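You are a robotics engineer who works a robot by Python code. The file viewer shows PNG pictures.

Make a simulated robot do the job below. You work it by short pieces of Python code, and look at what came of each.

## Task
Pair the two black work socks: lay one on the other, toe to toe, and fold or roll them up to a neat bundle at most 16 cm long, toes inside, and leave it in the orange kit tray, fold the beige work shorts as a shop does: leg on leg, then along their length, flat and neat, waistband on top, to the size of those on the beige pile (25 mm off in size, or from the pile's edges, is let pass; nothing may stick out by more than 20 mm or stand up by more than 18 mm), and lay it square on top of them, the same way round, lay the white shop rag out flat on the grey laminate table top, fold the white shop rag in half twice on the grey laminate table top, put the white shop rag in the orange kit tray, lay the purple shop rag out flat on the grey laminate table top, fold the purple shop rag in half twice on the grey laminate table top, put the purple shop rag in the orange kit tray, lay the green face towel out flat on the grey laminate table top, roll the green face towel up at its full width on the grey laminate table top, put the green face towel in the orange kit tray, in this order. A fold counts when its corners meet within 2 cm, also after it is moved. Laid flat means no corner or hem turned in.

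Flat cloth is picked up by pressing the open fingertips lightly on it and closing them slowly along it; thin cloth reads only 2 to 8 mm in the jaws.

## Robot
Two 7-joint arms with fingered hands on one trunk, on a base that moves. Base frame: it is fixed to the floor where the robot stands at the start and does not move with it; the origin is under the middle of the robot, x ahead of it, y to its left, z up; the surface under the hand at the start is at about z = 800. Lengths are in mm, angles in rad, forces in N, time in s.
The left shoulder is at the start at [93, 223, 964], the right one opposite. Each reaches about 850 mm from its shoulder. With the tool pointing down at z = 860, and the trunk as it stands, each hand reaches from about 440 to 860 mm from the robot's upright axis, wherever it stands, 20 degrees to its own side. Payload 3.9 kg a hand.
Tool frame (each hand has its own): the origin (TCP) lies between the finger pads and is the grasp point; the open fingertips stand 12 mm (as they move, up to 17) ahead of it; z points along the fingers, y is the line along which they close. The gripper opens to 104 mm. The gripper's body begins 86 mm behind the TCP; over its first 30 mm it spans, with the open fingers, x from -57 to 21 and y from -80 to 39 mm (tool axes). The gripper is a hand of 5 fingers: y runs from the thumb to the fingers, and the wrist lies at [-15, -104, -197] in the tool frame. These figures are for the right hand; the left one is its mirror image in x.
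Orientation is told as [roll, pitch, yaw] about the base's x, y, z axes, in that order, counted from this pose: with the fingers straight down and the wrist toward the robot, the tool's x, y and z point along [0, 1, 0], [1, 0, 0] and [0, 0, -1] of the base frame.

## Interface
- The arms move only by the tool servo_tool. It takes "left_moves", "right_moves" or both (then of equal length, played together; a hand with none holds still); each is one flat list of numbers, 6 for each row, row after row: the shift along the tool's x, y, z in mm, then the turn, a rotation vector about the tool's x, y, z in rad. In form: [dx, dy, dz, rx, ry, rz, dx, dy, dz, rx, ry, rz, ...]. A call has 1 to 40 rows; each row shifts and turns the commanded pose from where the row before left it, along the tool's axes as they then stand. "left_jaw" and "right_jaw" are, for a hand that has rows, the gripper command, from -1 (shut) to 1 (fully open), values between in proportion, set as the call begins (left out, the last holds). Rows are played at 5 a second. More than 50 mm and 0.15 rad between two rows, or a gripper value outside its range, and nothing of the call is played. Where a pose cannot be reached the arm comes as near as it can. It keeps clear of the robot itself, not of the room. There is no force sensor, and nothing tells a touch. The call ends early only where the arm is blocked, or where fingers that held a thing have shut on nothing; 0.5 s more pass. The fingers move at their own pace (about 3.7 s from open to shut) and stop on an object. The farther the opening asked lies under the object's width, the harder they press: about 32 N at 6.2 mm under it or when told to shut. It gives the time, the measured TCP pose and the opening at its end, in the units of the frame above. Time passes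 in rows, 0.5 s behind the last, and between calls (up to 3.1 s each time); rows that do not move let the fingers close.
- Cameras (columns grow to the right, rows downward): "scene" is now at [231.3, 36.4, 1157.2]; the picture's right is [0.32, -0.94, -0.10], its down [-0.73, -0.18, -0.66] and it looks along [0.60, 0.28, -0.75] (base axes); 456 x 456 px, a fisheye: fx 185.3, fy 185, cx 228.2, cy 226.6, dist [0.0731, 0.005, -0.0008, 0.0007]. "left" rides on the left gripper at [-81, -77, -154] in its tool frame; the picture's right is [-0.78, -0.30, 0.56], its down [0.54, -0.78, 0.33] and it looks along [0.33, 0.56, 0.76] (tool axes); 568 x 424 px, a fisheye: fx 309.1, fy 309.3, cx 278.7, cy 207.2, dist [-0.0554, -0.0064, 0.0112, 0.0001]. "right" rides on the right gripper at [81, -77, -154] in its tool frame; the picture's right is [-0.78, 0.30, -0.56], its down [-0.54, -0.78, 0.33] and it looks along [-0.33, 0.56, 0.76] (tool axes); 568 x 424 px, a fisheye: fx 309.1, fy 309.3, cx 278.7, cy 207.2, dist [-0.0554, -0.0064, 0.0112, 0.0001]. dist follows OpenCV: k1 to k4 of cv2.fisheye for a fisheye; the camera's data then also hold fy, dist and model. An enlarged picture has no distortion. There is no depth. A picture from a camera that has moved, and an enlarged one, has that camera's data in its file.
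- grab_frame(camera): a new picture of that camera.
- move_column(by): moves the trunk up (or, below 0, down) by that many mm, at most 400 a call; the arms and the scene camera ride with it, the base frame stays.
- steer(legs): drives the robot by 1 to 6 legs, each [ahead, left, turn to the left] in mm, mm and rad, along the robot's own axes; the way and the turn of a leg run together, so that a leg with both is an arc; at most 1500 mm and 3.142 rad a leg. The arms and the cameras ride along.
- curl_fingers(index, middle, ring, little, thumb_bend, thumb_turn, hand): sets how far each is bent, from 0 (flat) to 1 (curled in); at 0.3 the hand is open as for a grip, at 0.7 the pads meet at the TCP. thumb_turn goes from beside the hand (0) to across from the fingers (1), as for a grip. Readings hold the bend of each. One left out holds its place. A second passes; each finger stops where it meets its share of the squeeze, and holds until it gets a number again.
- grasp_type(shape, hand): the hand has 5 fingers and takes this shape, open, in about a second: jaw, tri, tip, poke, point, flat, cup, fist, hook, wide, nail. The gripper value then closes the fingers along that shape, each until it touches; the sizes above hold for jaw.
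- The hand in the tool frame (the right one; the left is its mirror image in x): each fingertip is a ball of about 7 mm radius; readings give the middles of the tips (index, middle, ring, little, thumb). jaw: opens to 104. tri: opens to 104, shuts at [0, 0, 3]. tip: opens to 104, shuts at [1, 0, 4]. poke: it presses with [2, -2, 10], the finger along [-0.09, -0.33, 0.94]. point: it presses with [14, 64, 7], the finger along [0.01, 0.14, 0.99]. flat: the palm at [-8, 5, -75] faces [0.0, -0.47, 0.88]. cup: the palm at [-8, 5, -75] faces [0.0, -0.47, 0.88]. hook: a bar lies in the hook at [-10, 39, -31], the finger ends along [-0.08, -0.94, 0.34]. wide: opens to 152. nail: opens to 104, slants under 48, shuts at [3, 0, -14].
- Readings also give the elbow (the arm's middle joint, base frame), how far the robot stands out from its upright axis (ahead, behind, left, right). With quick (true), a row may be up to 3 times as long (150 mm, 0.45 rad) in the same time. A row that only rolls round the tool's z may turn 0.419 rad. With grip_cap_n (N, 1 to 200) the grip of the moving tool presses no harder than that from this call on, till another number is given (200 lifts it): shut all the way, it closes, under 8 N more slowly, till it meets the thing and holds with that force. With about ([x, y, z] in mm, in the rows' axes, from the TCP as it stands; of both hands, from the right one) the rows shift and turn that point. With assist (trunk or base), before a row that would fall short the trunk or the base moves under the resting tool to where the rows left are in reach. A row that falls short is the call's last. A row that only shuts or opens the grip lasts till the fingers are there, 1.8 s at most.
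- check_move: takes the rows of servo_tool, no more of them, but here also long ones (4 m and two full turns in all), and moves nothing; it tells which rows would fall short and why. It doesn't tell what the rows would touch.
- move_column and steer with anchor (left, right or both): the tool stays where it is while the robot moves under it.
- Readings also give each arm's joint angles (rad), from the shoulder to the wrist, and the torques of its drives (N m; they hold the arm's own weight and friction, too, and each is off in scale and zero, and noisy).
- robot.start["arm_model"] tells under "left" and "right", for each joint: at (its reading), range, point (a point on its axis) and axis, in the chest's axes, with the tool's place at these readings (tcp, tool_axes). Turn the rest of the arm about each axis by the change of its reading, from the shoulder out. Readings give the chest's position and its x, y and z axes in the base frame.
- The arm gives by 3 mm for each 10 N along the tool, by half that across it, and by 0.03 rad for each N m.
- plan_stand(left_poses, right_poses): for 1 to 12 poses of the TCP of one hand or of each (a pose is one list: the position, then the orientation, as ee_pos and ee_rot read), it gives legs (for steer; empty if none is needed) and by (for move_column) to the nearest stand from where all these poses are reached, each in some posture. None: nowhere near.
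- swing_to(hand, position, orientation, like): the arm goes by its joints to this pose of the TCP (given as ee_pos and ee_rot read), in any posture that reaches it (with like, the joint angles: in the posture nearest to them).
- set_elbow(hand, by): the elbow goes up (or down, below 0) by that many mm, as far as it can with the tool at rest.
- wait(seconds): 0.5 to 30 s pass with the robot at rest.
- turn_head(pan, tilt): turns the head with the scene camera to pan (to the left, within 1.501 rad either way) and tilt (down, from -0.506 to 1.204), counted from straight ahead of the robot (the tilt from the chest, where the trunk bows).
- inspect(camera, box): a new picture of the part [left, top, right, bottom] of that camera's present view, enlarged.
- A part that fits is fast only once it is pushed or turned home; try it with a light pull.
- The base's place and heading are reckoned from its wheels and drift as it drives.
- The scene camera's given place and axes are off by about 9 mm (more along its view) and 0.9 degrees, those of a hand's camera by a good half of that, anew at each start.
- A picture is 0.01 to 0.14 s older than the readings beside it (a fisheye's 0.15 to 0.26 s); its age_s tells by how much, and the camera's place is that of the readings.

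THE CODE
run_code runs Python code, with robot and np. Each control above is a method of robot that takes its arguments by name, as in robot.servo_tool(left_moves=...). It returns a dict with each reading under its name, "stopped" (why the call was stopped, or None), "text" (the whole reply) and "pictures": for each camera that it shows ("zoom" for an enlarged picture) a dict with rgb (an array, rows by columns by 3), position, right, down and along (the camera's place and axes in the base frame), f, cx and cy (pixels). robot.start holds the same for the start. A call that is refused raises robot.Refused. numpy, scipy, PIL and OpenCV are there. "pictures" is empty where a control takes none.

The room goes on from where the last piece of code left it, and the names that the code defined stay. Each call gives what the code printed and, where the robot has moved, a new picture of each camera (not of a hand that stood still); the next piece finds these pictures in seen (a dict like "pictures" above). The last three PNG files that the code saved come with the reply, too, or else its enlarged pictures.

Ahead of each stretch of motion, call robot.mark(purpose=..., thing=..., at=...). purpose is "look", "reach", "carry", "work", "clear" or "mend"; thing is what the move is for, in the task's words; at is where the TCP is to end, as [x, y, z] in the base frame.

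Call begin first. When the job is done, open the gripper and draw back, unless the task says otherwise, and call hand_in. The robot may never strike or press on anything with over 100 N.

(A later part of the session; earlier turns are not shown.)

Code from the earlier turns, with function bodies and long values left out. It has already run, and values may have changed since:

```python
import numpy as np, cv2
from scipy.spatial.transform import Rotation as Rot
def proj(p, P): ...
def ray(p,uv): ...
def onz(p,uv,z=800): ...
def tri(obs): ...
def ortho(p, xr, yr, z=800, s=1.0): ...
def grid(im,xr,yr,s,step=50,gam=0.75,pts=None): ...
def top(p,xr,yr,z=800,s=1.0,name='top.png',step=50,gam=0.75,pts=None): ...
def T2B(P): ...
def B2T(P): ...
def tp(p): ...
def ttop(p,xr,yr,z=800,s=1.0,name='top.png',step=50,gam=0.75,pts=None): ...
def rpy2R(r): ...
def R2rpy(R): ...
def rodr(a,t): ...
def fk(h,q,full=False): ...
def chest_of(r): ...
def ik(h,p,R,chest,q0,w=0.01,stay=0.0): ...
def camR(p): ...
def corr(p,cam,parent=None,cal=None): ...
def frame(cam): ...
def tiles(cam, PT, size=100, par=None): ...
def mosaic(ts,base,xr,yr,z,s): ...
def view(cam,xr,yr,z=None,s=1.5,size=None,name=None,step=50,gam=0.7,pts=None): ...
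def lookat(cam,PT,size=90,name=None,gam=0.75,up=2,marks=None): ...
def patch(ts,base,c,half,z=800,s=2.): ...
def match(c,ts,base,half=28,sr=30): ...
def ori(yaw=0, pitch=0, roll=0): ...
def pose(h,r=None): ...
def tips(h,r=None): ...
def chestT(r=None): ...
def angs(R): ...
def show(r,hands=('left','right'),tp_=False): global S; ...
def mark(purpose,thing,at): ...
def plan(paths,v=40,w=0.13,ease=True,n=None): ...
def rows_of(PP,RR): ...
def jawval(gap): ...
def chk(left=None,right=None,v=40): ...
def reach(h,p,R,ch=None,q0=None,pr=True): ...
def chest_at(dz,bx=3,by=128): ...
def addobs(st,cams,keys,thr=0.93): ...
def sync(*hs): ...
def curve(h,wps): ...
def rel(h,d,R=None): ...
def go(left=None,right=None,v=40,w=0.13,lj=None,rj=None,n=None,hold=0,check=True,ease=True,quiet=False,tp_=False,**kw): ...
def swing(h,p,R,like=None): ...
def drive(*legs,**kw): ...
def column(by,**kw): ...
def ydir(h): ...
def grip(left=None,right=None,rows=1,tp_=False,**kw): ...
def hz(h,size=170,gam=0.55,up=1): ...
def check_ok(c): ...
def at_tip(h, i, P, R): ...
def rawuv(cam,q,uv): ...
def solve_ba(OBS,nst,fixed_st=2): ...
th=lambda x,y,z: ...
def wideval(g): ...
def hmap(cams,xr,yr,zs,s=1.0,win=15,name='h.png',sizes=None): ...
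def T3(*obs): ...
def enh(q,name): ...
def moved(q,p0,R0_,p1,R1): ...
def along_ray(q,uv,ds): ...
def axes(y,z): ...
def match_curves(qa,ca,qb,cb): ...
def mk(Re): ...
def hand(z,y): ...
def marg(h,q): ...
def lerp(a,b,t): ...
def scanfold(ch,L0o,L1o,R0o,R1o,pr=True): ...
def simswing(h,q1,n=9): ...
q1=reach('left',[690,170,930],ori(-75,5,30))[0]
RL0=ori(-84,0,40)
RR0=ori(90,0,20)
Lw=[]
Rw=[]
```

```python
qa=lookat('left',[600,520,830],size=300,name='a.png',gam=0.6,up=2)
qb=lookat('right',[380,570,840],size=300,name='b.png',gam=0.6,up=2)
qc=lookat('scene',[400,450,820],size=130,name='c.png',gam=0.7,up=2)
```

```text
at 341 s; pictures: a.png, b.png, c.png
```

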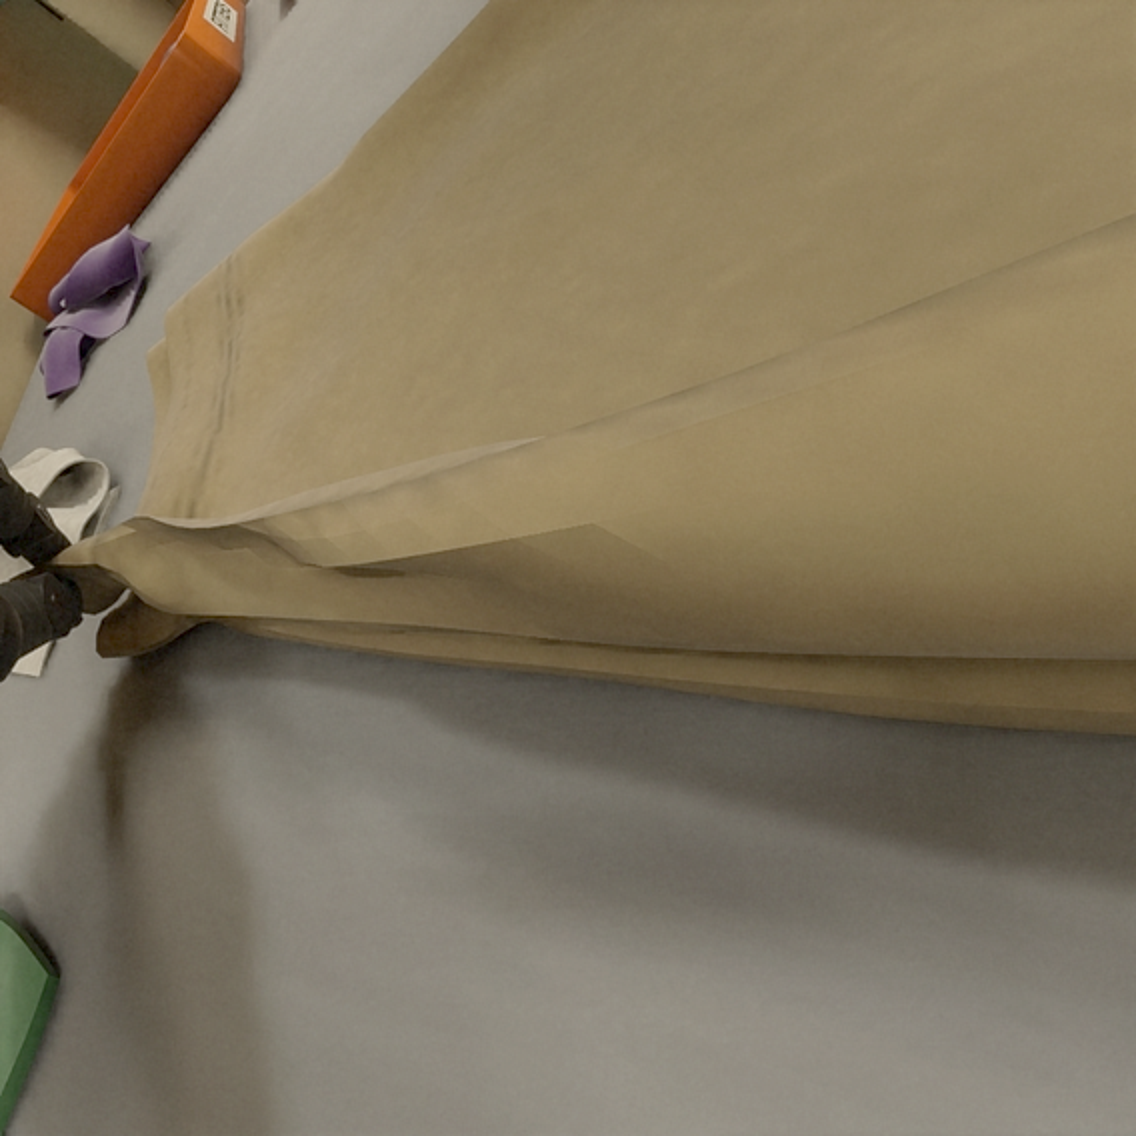

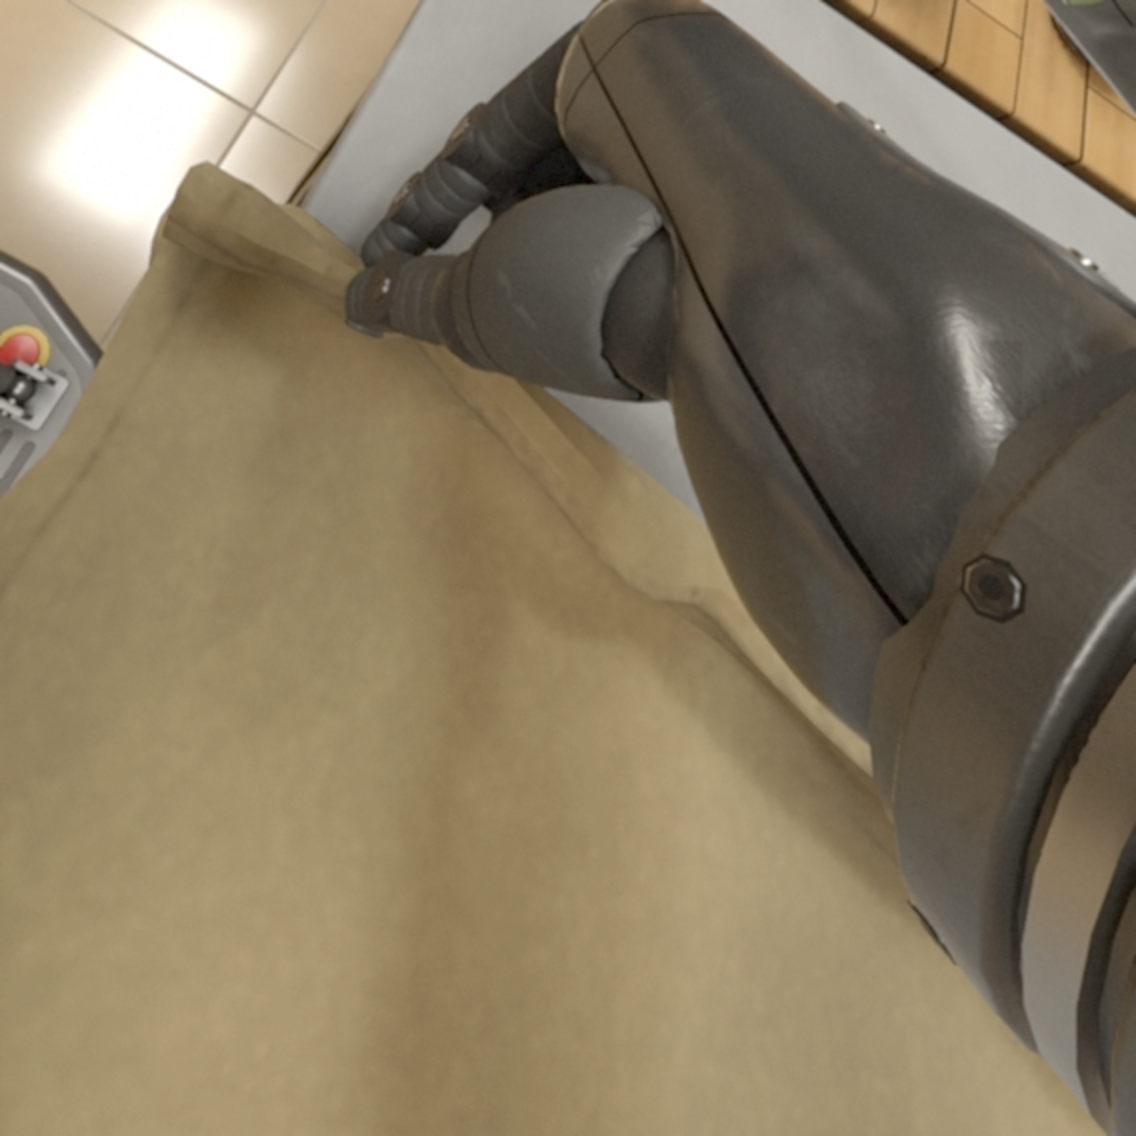

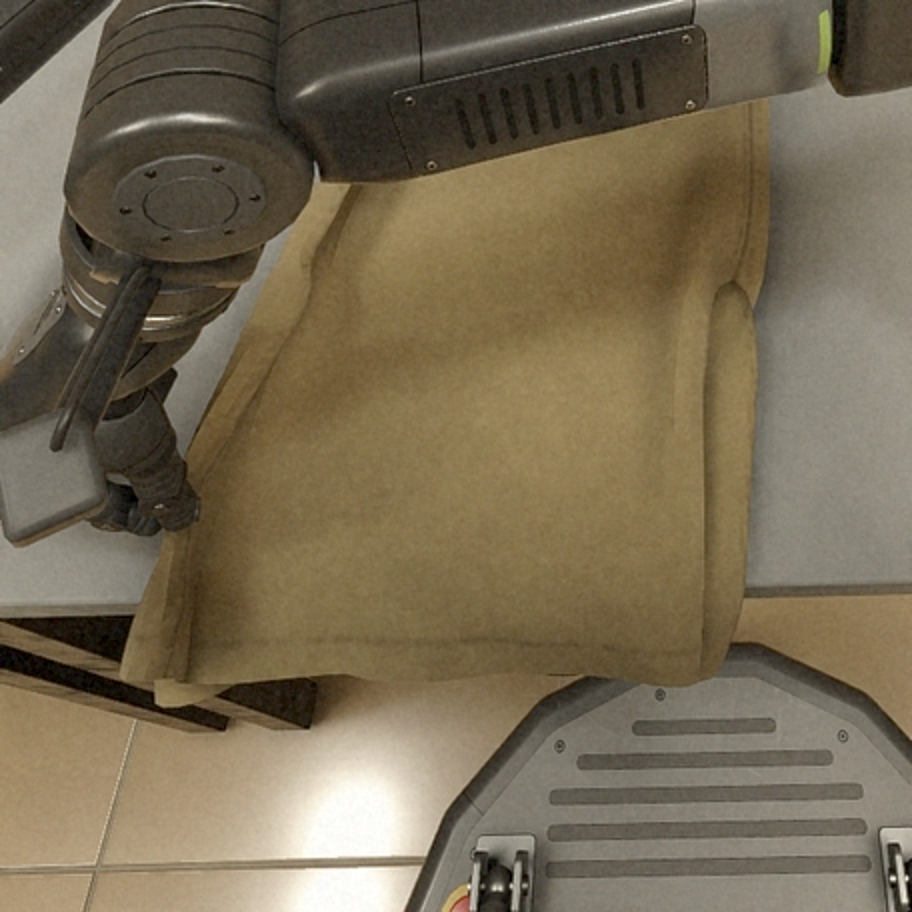

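```python
mark('work','beige work shorts',[331,592,826])
go(left=[([720,483,824],ori(-82,38,20))],right=[([331,591,826],ori(95,-12,12))],v=20)
mark('clear','beige work shorts',[380,560,920])
grip(left=jawval(22),right=jawval(22),rows=6)
go(left=[([719,500,838],None),([700,520,900],ori(-65,25,15))],right=[([331,604,842],None),([400,540,930],ori(80,0,12))],v=30)
go(left=[([700,505,915],ori(-30,15,5))],right=[([600,330,930],ori(30,12,0))],v=45,hold=3)
view('scene',(230,830),(150,700),z=808,s=1.5,name='v.png',gam=0.9)
```

```text
t 342.1 stopped None baseT [107. 352.] -0.003
  left [720.4 482.9 825.3] ypr [-81.8  37.9  20.2] gap 0.0 q [ 0.87  0.6  -0.85  1.12  2.28 -0.83 -1.77] el [347. 748. 952.]
  right [331.3 591.2 826.3] ypr [ 95.1 -12.   12.4] gap 0.0 q [ 1.32 -0.26 -1.62  1.5   1.4  -1.12  0.17] el [ 431.  231. 1038.]
t 344.1 stopped None baseT [107. 352.] -0.003
  left [720.4 482.9 825.2] ypr [-81.8  37.9  20.2] gap 23.6 q [ 0.87  0.61 -0.85  1.12  2.28 -0.83 -1.77] el [347. 748. 952.]
  right [331.2 591.3 826.2] ypr [ 95.1 -12.   12.4] gap 25.2 q [ 1.32 -0.26 -1.62  1.5   1.4  -1.12  0.17] el [ 432.  231. 1038.]
t 346.2 stopped None baseT [107. 352.] -0.003
  left [700.2 520.8 901.1] ypr [-65.1  25.2  15.3] gap 23.6 q [ 1.18  0.92 -1.22  1.58  1.84 -0.52 -0.88] el [ 332.  822. 1047.]
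  right [401.  540.4 929.9] ypr [79.8 -0.3 12.2] gap 25.2 q [ 1.48  0.06 -1.47  1.8   1.4  -1.03  0.4 ] el [ 461.  126. 1086.]
t 348.8 stopped None baseT [107. 352.] -0.003
  left [699.7 504.5 916.8] ypr [-29.9  15.2   5.2] gap 23.6 q [ 1.32  0.83 -1.31  1.77  0.86 -0.84  0.55] el [ 361.  803. 1067.]
  right [600.6 330.  930. ] ypr [30.  11.9 -0. ] gap 25.2 q [ 1.44  0.62 -1.45  2.03  0.73 -1.12  1.  ] el [ 408.  -48. 1083.]
at 349 s; pictures: scene, right, left, v.png
```

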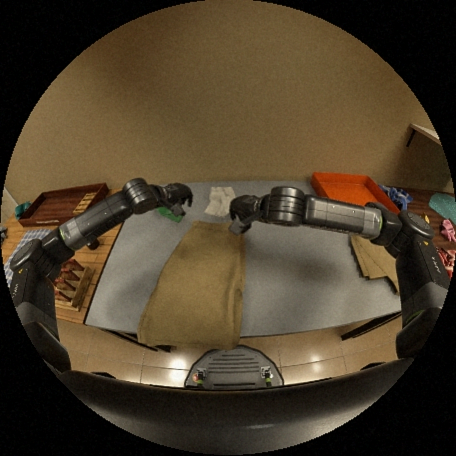

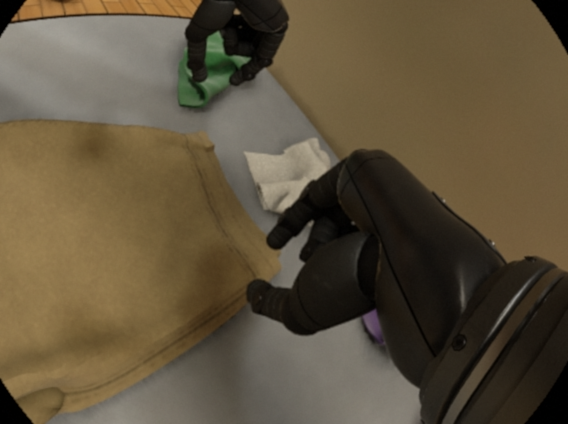

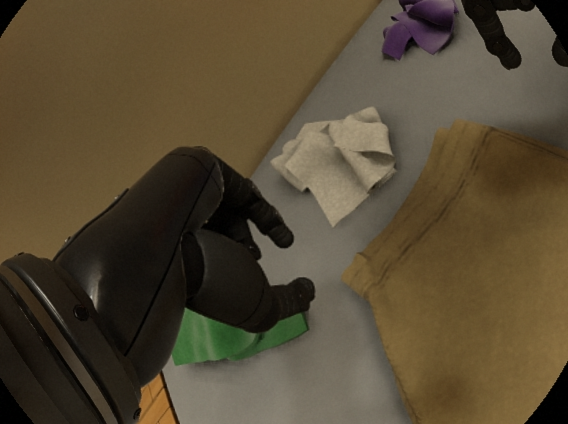

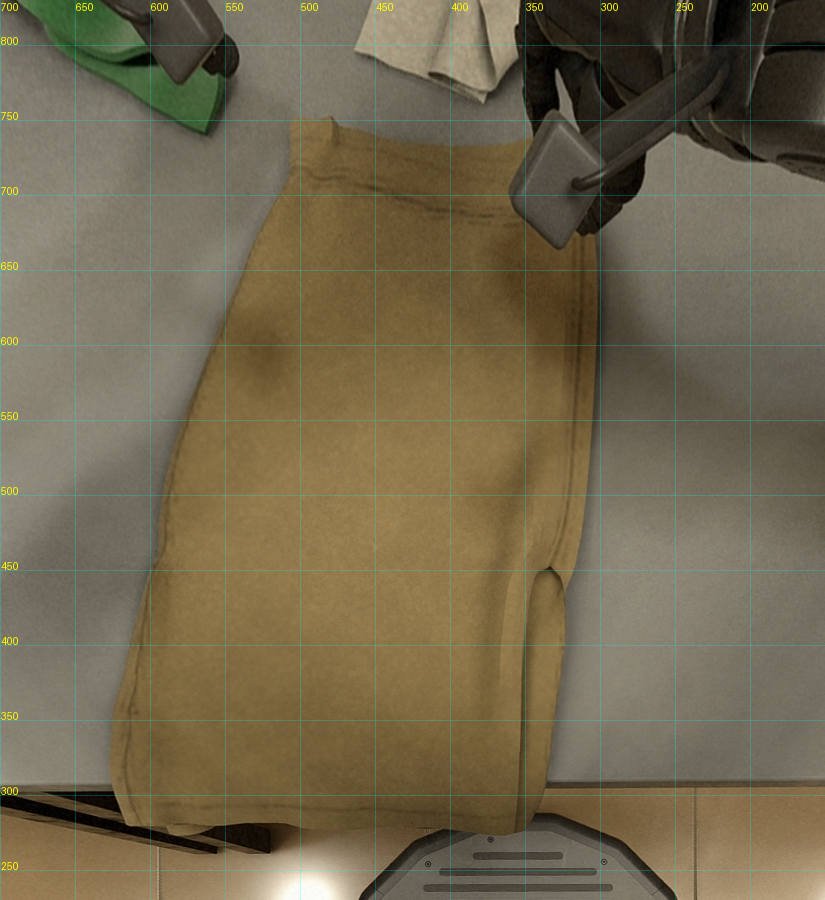

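```python
view('left',(620,820),(270,560),z=808,s=3.4,name='a.png',gam=0.75,step=20)
qa=lookat('left',[725,490,810],size=110,name='b.png',gam=0.65,up=2)
qb=lookat('right',[725,400,810],size=200,name='c.png',gam=0.65,up=2)
```

```text
at 349 s; pictures: a.png, b.png, c.png
```

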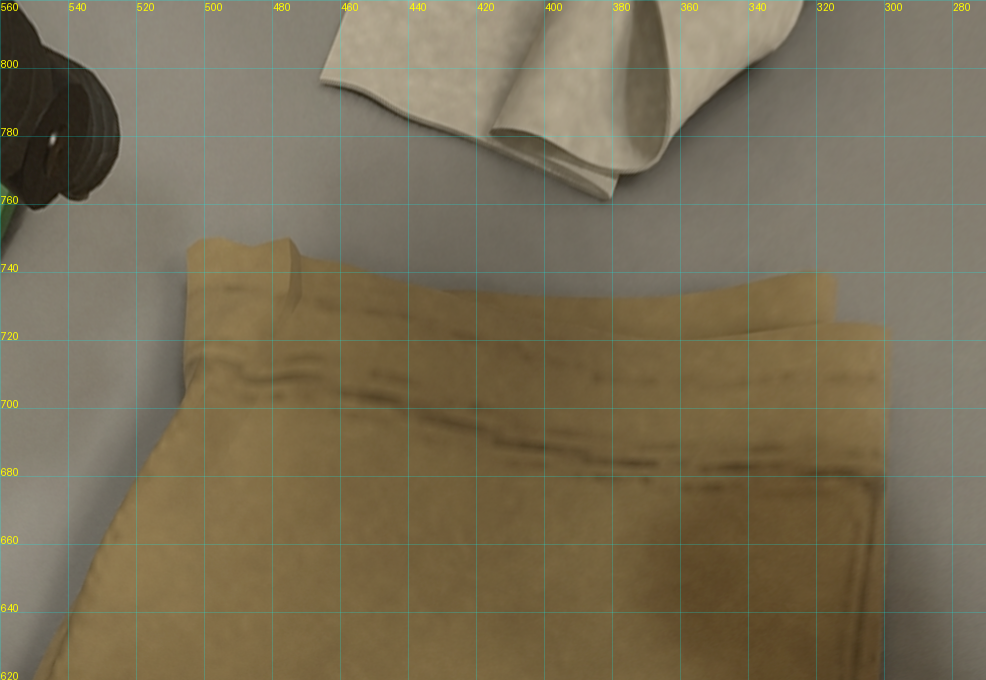

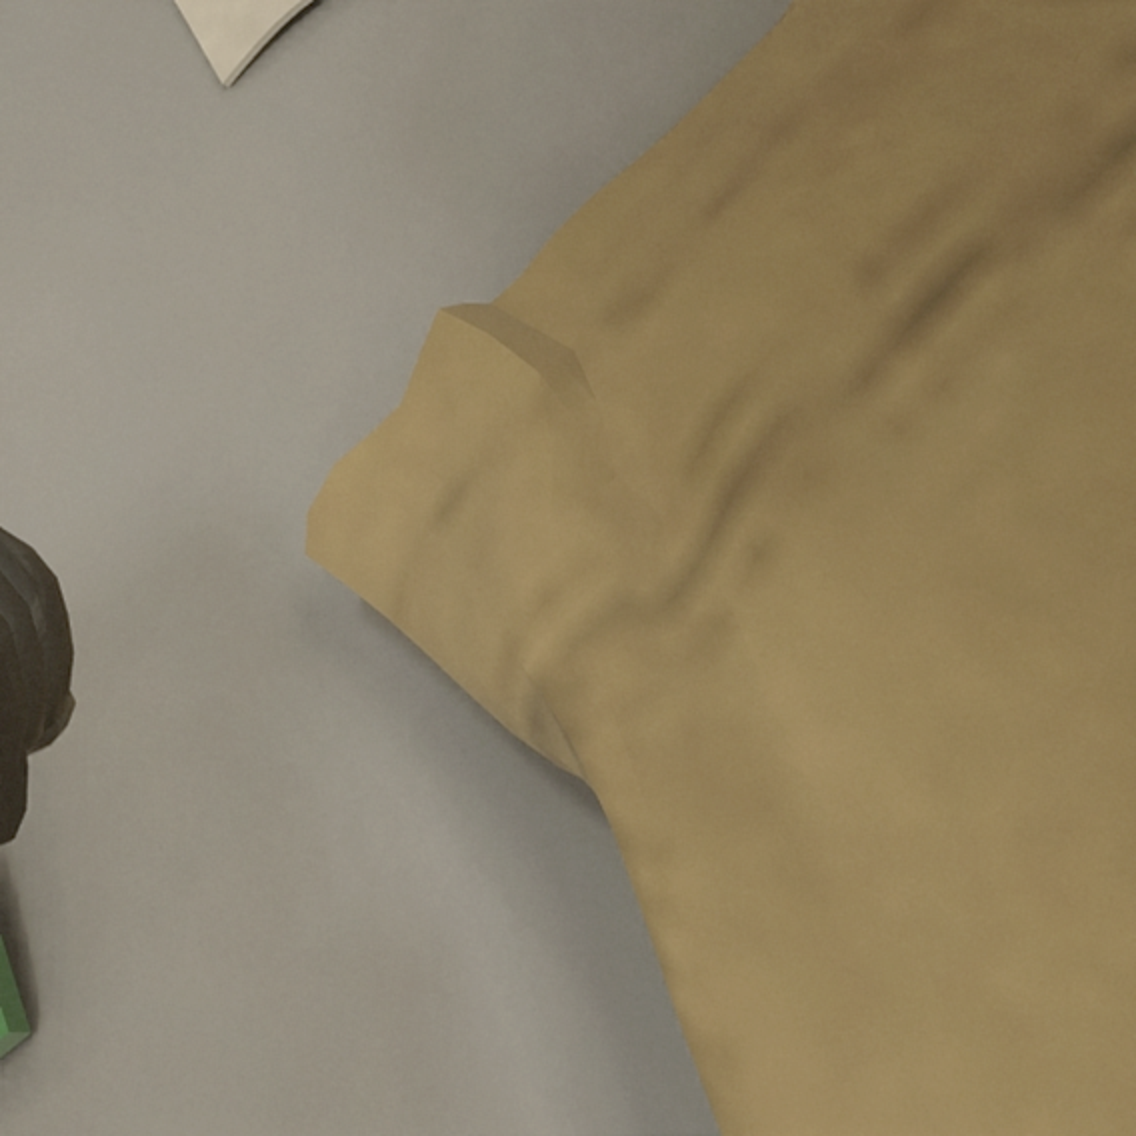

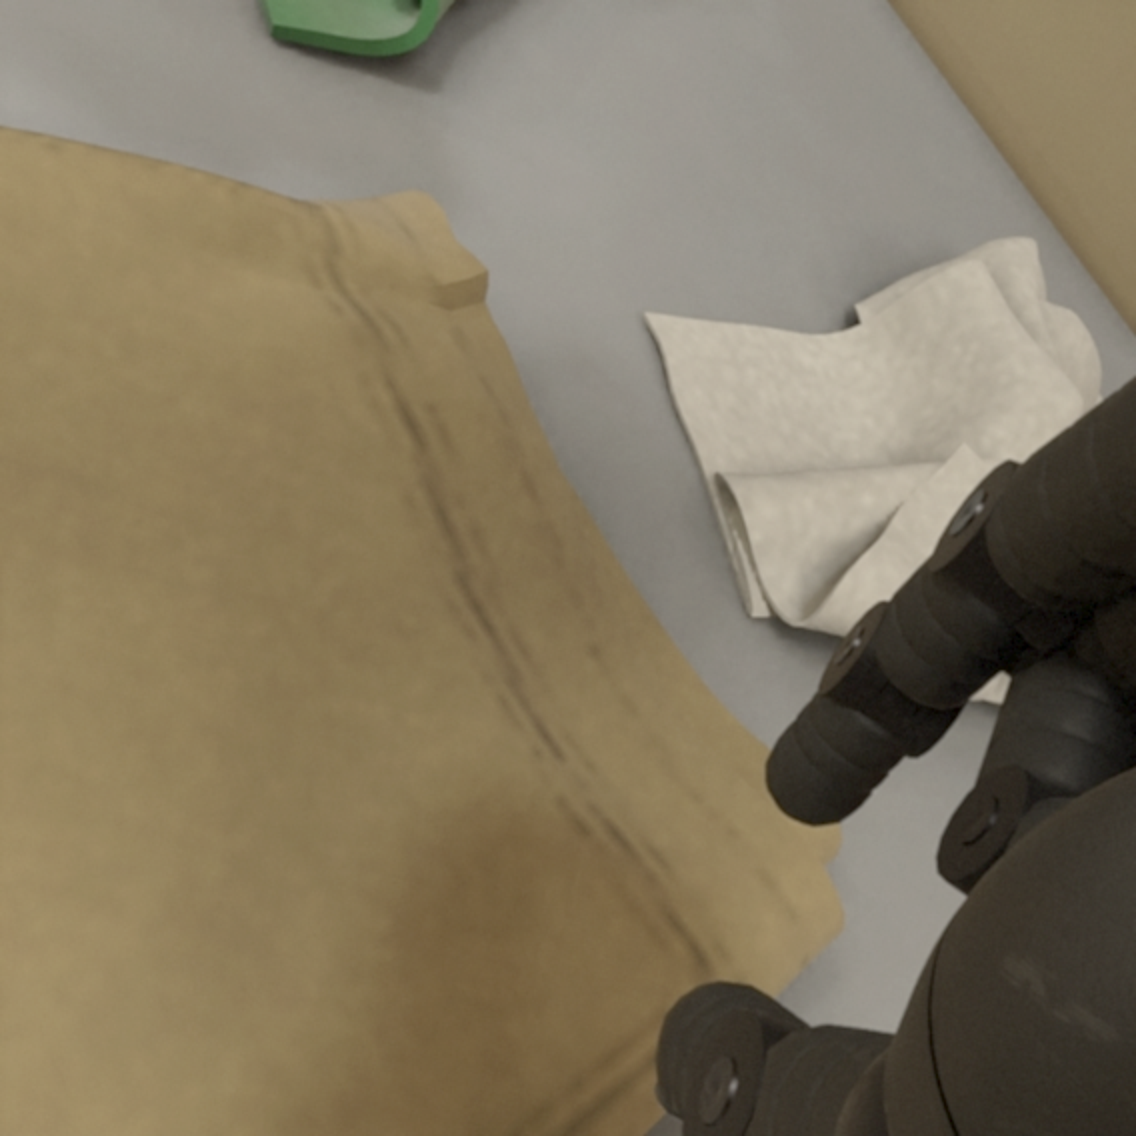

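```python
T3((qa,(306,548)),(qb,(415,191)))
T3((qa,(441,310)),(qb,(487,272)))
T3((qa,(540,700)),(qb,(325,207)))
Z,C=hmap(['scene','right'],(260,780),(280,660),list(range(800,842,2)),s=1.3,win=22,name='h.png')
qc=lookat('left',[560,580,810],size=200,name='b.png',gam=0.65,up=2)
qd=lookat('scene',[330,600,810],size=70,name='c.png',gam=0.65,up=2)
```

```text
[740.  503.7 816.7] [0.1 0.1]
[737.9 475.6 822.4] [0.2 0.2]
[705.6 500.3 822.2] [1.2 1.2]
at 349 s; pictures: h.png, b.png, c.png
```

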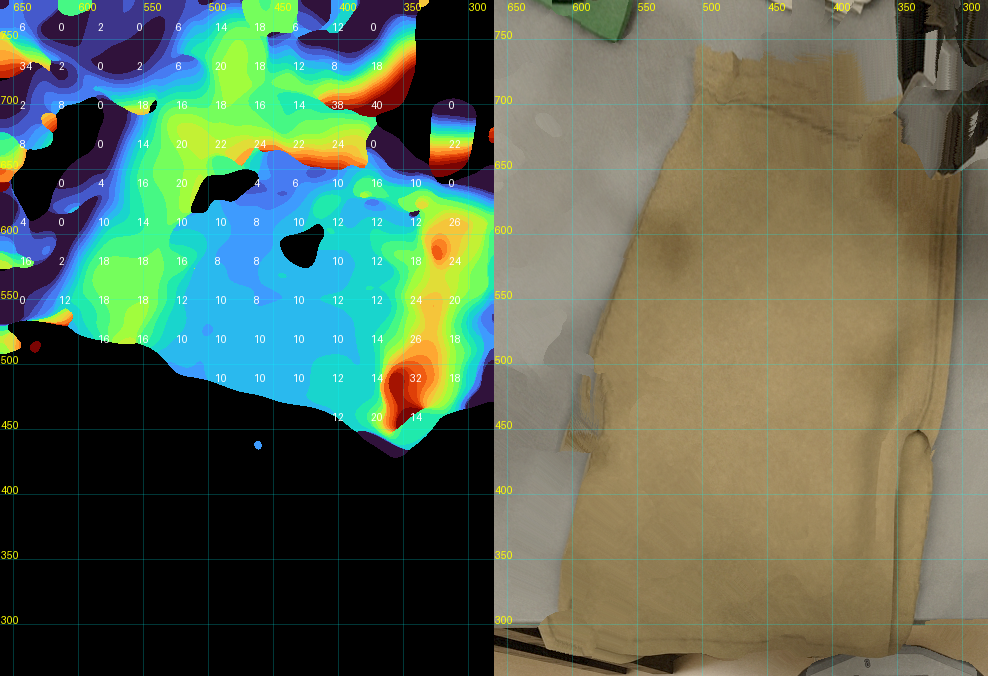

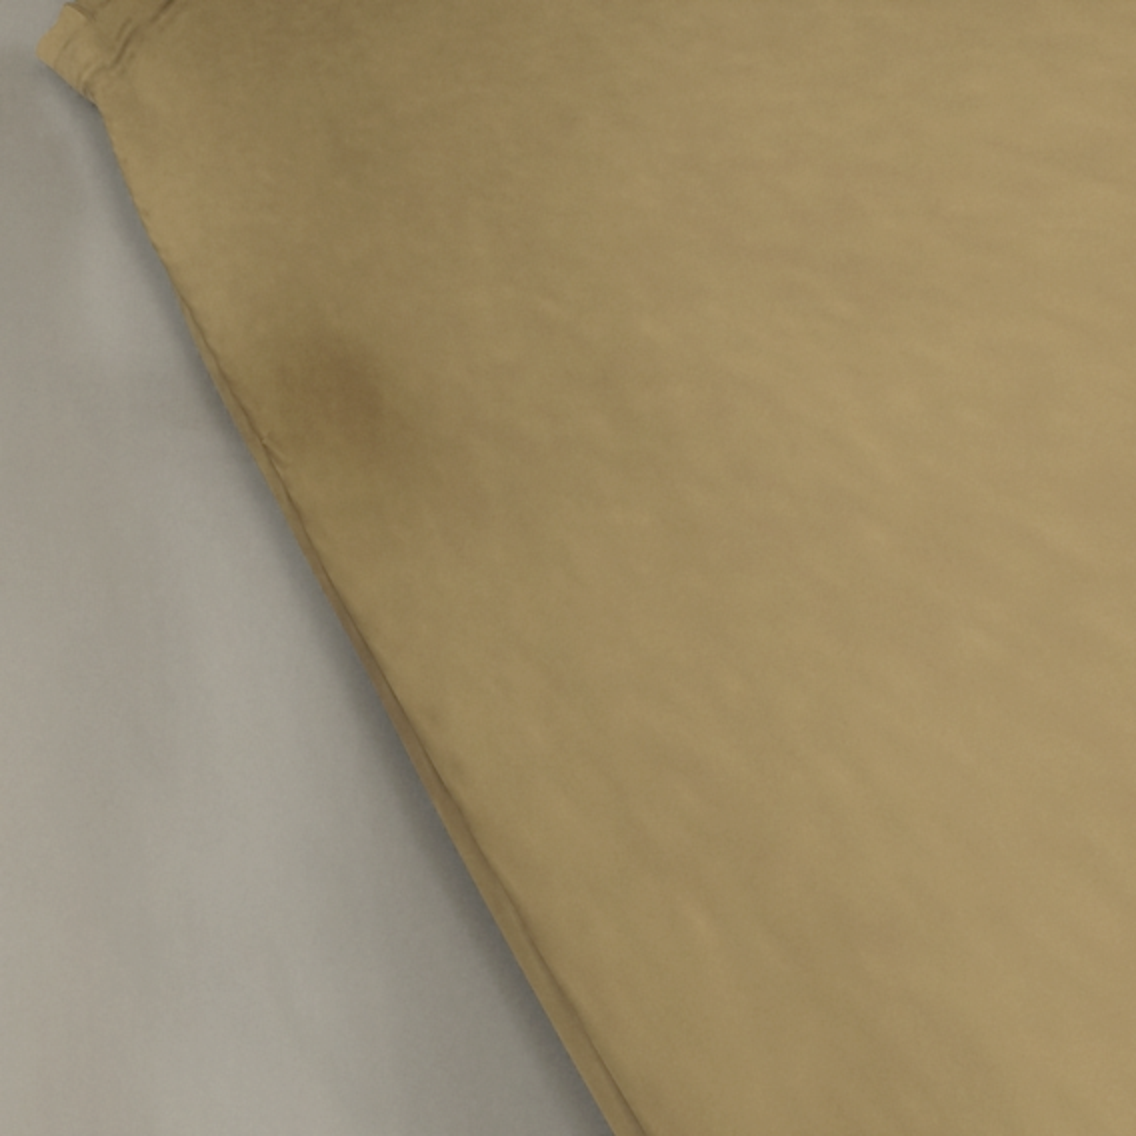

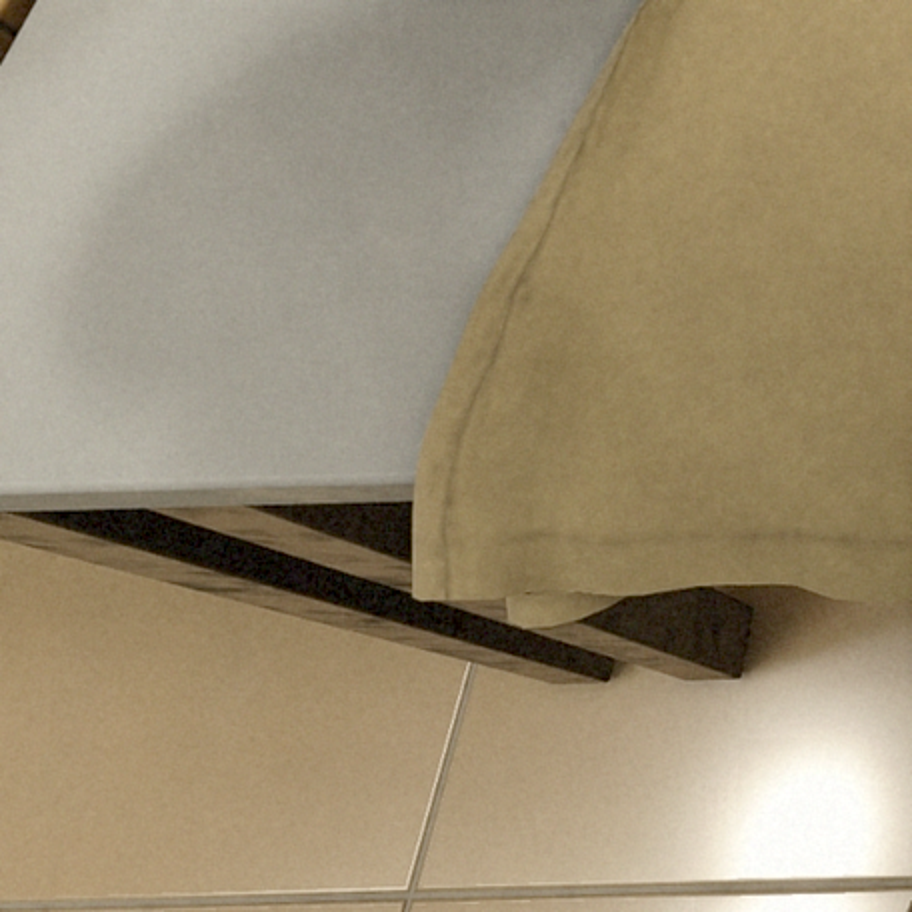

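```python
GL=ori(0,-3,-22); GR=ori(0,-3,22)
def rotY(a): return Rot.from_euler('y',-a,degrees=True).as_matrix()
Lw=[([716,480,860],GL),([718,478,812],GL)]; Rw=[([705,332,865],GR),([712,333,812],GR)]
print(chk(left=Lw,right=Rw)['text'][:200])
mark('reach','beige work shorts',[718,478,812])
go(left=Lw,right=Rw,v=28,lj=jawval(48),rj=jawval(48),hold=1,tp_=True)
hz('left',size=260); hz('right',size=260)
```

```text
every row is in reach
left fingertips at the last pose, as now bent (base frame): [[529.0, 700.0, 809.0], [500.0, 719.0, 855.0], [491.0, 734.0, 855.0], [486.0, 746.0, 858.0], [494.0, 688.0, 811.0]]
ri
t 351.9 stopped None baseT [107. 352.] -0.003
  left [717.6 477.8 813.8] ypr [  0.3  -3.  -22. ] gap 46.4 q [ 1.17  0.64 -1.26  1.43  0.99 -0.87  0.96] el [ 384.  754. 1016.]
    tips [[-0.1, 30.8, 3.0], [8.5, -4.3, -46.5], [25.1, -7.0, -54.8], [36.0, -7.7, -61.8], [-0.1, -32.2, 3.2]] bend [0.51, 0.93, 0.95, 0.96, 0.53, 1.0] tq [14.65, 1.95, 5.2, 2.43, -0.17, 0.58, -0.18]
  right [713.5 332.2 814.4] ypr [-0.2 -2.8 21.9] gap 47.3 q [ 1.23  0.41 -1.36  1.38  0.84 -0.92  1.2 ] el [ 420.   14. 1017.]
    tips [[-0.5, 29.6, 3.8], [-8.3, -3.6, -47.1], [-24.5, -6.5, -55.1], [-37.4, -9.0, -62.0], [-0.5, -32.7, 3.3]] bend [0.51, 0.93, 0.95, 0.96, 0.5, 1.0] tq [13.42, -0.63, 2.8, 2.53, -0.1, 0.26, 0.15]
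    right stands off its aim by [ 1.5 -0.8  2.4]
at 352 s; pictures: scene, right, left, z_left.png, z_right.png
```

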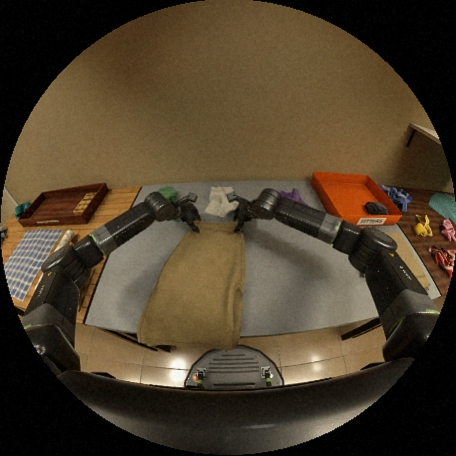

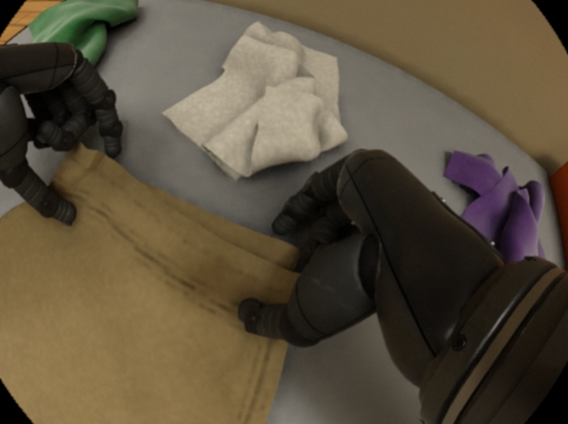

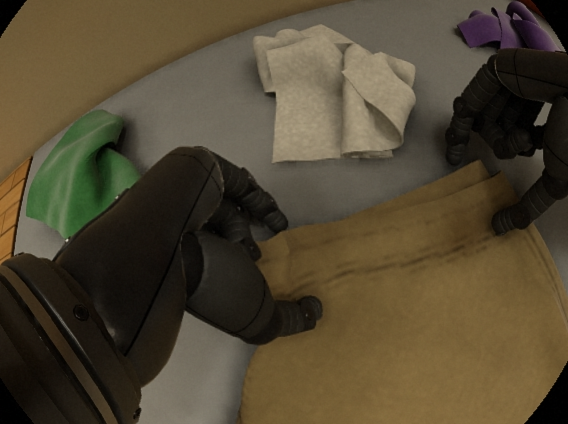

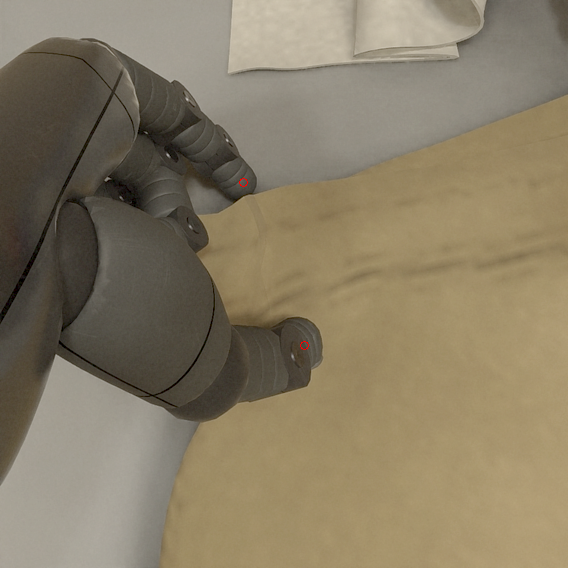

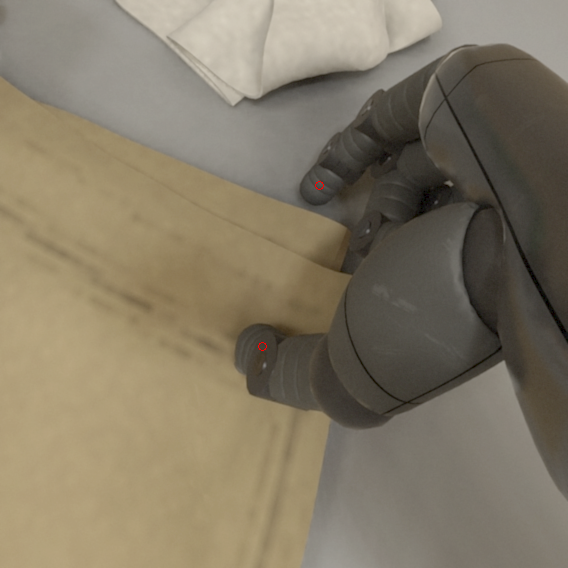

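```python
mark('work','beige work shorts',[705,478,890])
go(left=[rel('left',[0,0,-1])],right=[rel('right',[0,0,-1])],n=1,lj=-1,rj=-1,hold=11,grip_cap_n=24,tp_=True)
go(left=[([708,478,890],rotY(8)@GL)],right=[([702,333,890],rotY(8)@GR)],v=20,hold=2)
qa=lookat('left',tips('right')[[0,4]].mean(0),size=130,name='a.png',gam=0.55,up=1)
qb=lookat('right',tips('left')[[0,4]].mean(0),size=130,name='b.png',gam=0.55,up=1)
hz('left',size=260)
```

```text
t 356.7 stopped None baseT [107. 352.] -0.003
  left [717.6 478.1 815. ] ypr [  0.2  -3.  -22.1] gap 0.0 q [ 1.17  0.64 -1.26  1.42  1.   -0.87  0.95] el [ 385.  753. 1016.]
    tips [[-2.7, -2.8, 2.0], [9.6, -2.1, -59.8], [24.8, -3.4, -65.7], [37.2, -4.9, -70.5], [-0.7, -19.3, 3.0]] bend [0.72, 1.0, 1.0, 1.0, 0.6, 1.0] tq [13.53, 2.1, 4.14, 1.13, -0.78, 0.48, -0.22]
  right [712.1 333.1 813.7] ypr [-0.1 -3.  22.1] gap 0.0 q [ 1.23  0.41 -1.36  1.37  0.85 -0.92  1.19] el [ 420.   14. 1016.]
    tips [[3.5, -4.0, 1.1], [-9.0, -2.3, -58.0], [-24.8, -5.5, -65.8], [-37.5, -5.8, -70.7], [2.1, -19.4, 3.2]] bend [0.72, 1.0, 1.0, 1.0, 0.61, 1.0] tq [13.45, 0.76, 2.41, 1.39, -0.53, -0.15, 0.03]
    left stands off its aim by [-0.4  0.1  4. ]
    right stands off its aim by [0.1 0.1 2.7]
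t 358.7 stopped None baseT [107. 352.] -0.003
  left [707.8 478.3 891.3] ypr [  0.3   5.1 -21.7] gap 2.2 q [ 1.21  0.73 -1.2   1.66  0.87 -0.94  1.08] el [ 373.  778. 1036.]
  right [702.5 332.5 889.7] ypr [-0.2  5.  21.9] gap 0.0 q [ 1.3   0.49 -1.33  1.61  0.73 -1.02  1.32] el [ 418.  -10. 1040.]
at 359 s; pictures: scene, right, left, a.png, b.png, z_left.png
```

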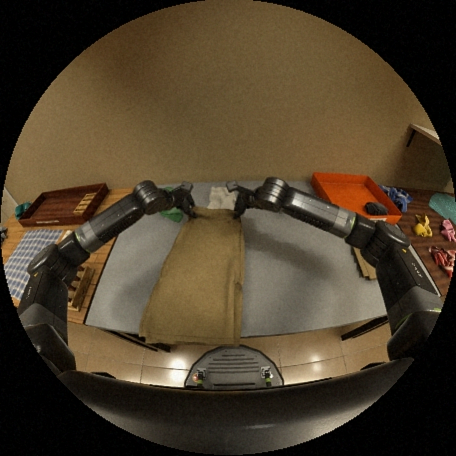

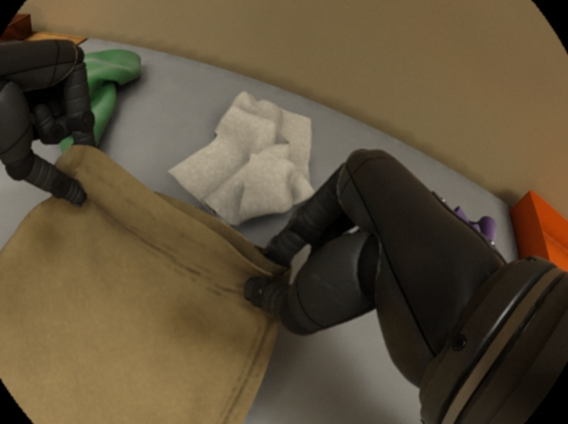

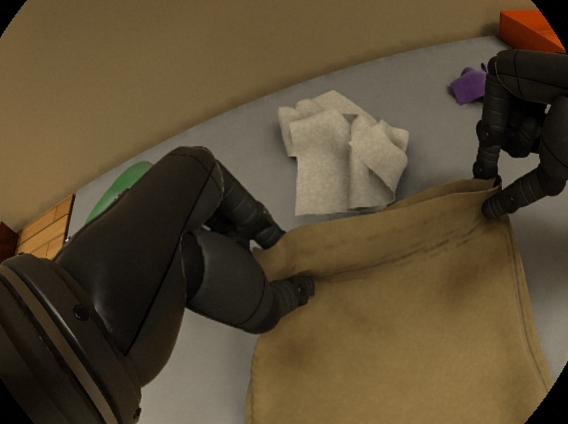

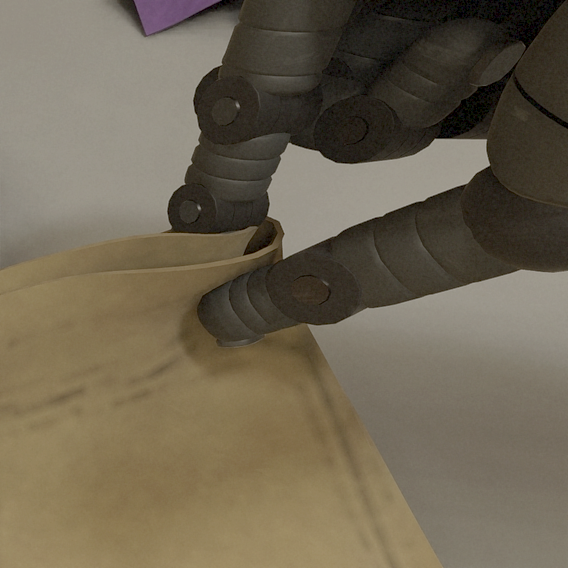

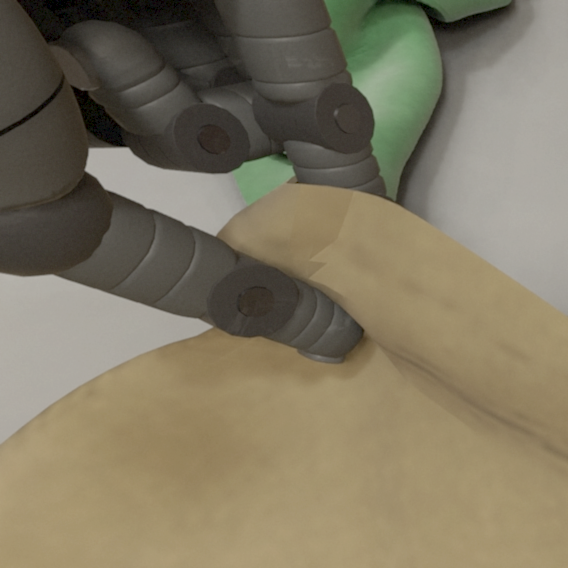

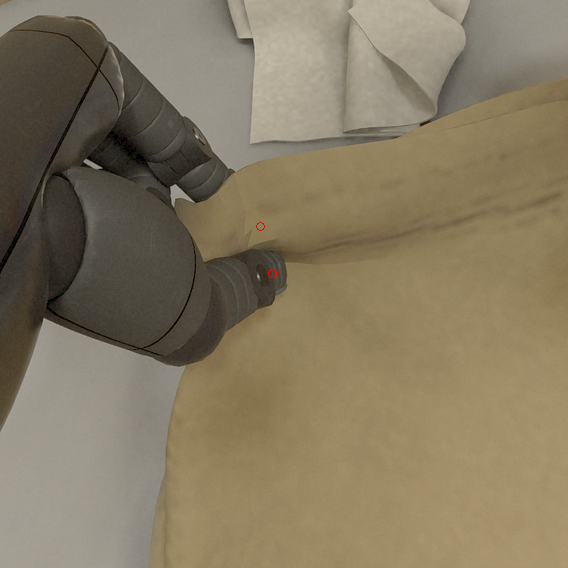

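```python
mark('carry','beige work shorts',[610,478,1050])
go(left=[([670,478,970],rotY(18)@GL),([610,478,1050],rotY(28)@GL)],right=[([664,333,965],rotY(18)@GR),([604,333,1043],rotY(28)@GR)],v=28,hold=3)
qa=lookat('left',[600,520,930],size=330,name='a.png',gam=0.6,up=2)
qb=lookat('right',[600,450,950],size=330,name='b.png',gam=0.6,up=2)
```

```text
t 361.4 stopped None baseT [107. 352.] -0.003
  left [ 609.4  477.7 1050.4] ypr [  0.1  25.1 -21.8] gap 2.1 q [ 1.32  0.97 -1.07  2.27  0.66 -1.16  1.37] el [ 330.  833. 1081.]
  right [ 605.4  333.1 1043. ] ypr [-0.  24.8 21.8] gap 0.0 q [ 1.43  0.62 -1.25  2.2   0.5  -1.38  1.56] el [ 410.  -47. 1084.]
at 361 s; pictures: scene, right, left, a.png, b.png
```

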